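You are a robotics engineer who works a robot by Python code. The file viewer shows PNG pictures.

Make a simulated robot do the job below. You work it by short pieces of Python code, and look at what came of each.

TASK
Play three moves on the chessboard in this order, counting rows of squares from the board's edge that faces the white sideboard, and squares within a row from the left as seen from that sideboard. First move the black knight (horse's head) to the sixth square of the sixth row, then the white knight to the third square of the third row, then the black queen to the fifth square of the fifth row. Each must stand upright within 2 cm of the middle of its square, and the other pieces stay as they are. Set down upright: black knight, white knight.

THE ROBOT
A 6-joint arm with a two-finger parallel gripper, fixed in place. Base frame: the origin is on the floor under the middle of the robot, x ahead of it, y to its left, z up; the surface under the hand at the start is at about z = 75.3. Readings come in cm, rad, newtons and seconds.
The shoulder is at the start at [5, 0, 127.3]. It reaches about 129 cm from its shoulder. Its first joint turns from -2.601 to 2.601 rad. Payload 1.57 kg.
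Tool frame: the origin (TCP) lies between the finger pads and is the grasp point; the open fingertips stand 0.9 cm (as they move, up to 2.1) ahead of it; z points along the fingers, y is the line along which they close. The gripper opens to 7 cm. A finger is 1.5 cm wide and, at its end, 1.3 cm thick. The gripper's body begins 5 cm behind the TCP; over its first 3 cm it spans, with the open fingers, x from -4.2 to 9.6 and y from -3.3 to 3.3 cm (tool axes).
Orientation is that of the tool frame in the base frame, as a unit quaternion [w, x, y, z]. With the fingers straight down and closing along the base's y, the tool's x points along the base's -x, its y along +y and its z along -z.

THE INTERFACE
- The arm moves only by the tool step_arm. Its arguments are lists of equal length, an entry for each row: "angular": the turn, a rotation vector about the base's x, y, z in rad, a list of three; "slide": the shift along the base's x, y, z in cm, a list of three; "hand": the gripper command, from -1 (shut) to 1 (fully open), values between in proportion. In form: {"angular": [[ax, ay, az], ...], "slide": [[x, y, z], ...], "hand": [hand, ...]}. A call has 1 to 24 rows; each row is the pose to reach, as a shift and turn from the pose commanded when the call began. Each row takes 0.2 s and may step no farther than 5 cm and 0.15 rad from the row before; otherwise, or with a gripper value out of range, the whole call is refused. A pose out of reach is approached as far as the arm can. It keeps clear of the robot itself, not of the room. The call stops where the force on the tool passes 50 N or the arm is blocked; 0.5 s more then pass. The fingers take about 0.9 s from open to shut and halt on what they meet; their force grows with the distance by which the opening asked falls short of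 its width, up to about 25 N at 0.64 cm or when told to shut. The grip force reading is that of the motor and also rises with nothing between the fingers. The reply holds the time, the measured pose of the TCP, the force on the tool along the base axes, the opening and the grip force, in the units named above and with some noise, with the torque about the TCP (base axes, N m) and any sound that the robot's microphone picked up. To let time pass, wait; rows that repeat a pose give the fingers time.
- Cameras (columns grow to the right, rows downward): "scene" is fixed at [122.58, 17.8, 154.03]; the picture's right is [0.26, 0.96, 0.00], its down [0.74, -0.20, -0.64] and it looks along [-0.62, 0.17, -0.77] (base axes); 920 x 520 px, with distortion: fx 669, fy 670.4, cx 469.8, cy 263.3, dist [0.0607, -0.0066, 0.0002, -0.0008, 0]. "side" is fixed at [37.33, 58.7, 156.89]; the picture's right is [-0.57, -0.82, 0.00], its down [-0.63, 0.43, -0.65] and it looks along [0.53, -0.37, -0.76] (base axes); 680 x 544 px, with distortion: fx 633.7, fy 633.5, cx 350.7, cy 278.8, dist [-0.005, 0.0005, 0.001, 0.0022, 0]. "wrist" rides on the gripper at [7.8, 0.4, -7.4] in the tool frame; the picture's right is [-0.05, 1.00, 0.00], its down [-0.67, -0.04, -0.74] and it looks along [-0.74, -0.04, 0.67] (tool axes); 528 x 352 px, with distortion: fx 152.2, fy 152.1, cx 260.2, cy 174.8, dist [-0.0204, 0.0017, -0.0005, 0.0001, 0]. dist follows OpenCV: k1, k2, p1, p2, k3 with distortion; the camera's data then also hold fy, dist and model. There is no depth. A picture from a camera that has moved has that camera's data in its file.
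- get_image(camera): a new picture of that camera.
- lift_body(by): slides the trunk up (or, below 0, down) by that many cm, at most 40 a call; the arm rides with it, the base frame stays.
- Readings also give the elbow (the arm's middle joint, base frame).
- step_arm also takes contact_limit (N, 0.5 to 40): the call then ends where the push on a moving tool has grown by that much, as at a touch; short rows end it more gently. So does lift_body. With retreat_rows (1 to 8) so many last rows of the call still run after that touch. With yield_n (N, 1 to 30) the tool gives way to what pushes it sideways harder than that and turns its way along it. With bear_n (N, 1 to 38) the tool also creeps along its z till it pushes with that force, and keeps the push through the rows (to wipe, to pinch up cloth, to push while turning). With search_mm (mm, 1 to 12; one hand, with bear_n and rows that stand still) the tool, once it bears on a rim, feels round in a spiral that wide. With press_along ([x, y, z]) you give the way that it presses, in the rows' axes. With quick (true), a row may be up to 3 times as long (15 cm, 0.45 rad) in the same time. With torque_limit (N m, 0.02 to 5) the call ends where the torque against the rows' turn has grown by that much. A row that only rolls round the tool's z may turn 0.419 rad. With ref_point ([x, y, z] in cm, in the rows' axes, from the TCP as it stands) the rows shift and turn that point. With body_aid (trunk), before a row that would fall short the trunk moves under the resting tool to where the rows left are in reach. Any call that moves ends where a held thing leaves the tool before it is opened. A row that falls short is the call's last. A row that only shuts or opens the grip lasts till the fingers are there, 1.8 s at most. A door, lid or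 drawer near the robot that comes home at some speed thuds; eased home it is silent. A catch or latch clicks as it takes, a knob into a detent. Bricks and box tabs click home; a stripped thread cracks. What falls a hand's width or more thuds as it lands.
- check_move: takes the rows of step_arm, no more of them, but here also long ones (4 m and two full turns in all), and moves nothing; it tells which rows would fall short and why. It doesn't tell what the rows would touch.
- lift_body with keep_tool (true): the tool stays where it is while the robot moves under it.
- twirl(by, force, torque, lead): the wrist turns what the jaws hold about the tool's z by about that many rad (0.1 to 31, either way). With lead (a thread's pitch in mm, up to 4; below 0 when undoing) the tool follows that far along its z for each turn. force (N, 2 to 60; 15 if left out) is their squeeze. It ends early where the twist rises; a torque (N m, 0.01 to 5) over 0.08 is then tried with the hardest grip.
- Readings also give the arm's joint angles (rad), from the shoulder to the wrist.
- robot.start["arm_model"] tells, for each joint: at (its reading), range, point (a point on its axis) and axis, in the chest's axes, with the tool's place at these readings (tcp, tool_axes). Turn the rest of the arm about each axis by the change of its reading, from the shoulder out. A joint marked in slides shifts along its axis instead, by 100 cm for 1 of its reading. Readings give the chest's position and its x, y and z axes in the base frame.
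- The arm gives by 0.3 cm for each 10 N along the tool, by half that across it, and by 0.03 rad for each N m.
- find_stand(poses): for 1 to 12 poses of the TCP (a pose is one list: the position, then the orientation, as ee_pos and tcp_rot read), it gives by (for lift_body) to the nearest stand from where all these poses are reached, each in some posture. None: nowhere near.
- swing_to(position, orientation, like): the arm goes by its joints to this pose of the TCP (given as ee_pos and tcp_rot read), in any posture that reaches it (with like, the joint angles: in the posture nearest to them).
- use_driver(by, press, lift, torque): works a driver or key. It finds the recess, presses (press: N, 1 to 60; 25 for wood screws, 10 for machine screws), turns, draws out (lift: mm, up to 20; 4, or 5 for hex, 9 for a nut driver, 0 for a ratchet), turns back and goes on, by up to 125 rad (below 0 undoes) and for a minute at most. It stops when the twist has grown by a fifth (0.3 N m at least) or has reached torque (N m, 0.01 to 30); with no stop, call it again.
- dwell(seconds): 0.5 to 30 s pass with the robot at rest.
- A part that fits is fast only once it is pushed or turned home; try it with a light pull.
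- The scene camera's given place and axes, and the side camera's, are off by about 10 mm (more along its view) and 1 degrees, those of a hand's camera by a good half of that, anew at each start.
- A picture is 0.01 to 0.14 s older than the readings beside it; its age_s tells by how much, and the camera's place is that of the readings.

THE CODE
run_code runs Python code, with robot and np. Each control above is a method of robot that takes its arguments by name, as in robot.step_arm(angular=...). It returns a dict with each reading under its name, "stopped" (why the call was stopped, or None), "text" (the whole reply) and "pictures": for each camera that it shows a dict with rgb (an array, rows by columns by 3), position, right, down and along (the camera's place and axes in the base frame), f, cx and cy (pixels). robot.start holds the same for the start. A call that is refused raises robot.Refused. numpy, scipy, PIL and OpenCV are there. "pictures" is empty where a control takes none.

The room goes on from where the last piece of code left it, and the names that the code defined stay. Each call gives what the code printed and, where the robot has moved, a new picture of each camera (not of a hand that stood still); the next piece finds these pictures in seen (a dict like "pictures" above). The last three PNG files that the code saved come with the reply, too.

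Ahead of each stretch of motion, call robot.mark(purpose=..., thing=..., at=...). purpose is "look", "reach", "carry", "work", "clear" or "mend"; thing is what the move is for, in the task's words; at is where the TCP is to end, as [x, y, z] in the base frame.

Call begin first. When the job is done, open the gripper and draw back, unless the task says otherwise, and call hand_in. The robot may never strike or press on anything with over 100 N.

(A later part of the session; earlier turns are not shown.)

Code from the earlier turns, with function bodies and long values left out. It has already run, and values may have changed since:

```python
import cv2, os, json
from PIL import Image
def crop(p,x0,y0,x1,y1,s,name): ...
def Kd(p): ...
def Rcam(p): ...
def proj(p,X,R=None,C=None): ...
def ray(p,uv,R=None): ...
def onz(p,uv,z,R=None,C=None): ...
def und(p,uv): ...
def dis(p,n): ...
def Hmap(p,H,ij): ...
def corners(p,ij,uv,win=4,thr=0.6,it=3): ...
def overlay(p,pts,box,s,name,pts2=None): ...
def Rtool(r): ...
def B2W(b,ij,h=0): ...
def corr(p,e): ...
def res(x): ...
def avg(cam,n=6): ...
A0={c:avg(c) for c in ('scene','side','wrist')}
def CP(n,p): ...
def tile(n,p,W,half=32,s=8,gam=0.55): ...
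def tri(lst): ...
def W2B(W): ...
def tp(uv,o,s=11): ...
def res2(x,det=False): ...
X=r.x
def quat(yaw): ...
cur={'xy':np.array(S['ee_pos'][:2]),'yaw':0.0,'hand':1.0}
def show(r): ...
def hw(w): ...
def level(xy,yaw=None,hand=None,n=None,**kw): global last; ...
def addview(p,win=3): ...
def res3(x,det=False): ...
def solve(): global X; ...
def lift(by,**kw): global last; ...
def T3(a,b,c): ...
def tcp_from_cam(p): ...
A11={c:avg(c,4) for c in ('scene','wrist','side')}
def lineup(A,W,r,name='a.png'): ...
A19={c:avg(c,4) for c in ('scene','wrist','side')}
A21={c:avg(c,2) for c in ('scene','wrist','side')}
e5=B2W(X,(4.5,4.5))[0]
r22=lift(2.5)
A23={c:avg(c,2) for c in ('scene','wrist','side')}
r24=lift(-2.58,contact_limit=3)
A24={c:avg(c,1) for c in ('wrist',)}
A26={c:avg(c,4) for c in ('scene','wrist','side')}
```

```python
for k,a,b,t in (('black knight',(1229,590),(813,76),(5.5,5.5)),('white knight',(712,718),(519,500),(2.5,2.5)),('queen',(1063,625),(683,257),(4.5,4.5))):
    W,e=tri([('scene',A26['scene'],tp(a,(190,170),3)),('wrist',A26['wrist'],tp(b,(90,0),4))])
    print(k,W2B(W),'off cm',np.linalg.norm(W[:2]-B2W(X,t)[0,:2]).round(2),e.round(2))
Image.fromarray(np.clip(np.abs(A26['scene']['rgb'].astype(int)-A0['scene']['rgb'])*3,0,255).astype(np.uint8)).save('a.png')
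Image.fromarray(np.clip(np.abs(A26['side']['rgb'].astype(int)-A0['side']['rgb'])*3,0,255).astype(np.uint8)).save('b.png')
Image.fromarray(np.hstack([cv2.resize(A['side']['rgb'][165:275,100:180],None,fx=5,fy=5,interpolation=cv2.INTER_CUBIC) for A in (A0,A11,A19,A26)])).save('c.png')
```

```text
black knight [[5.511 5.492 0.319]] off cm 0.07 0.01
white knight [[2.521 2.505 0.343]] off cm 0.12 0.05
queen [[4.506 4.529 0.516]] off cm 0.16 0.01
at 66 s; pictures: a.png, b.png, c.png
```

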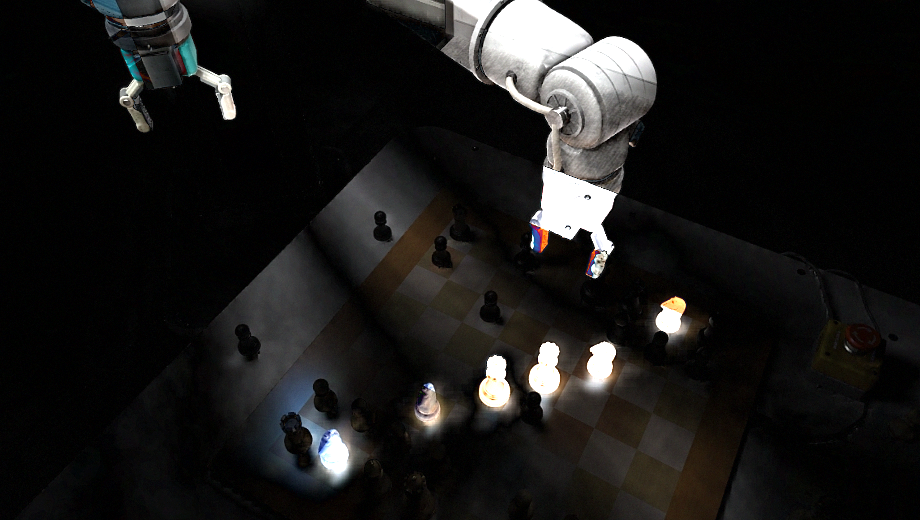

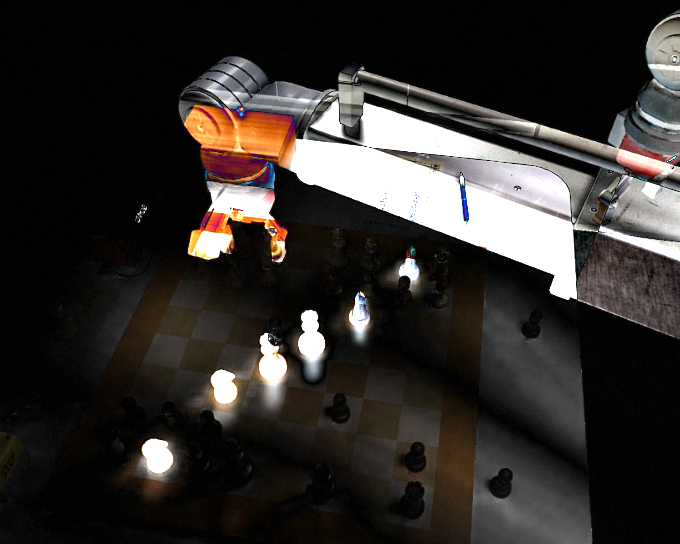

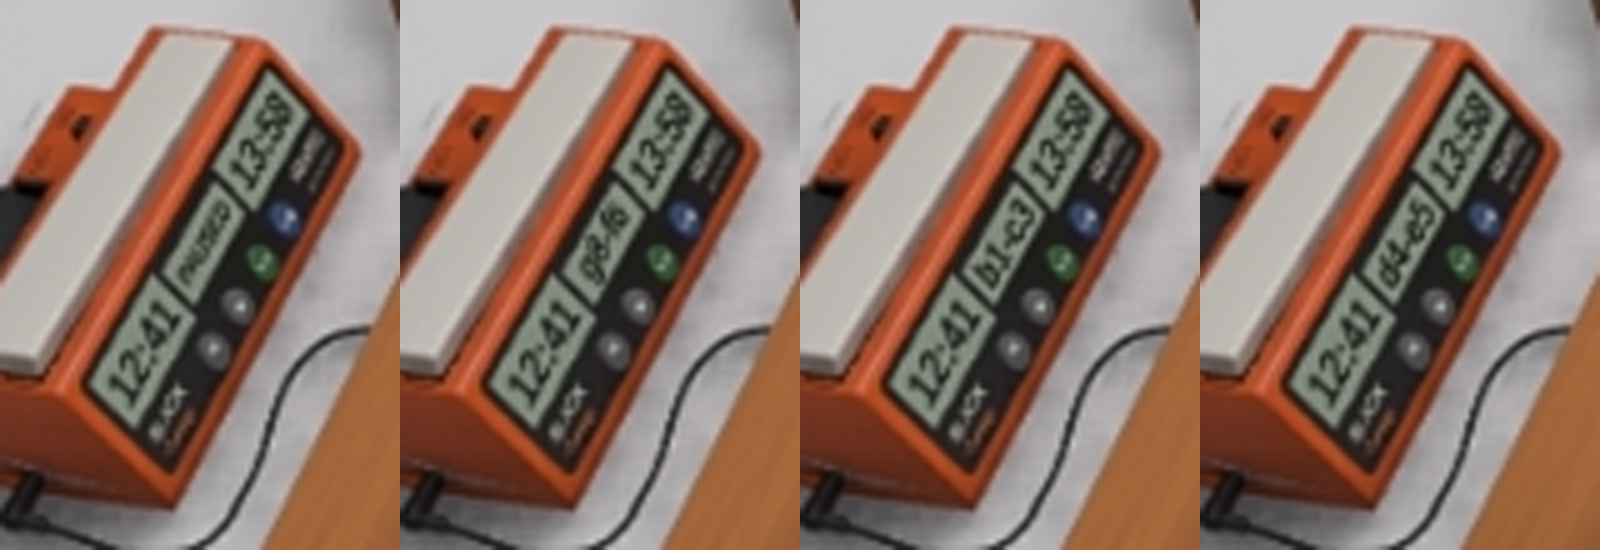

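Request:
hand_in()

```text
Handed in.
```

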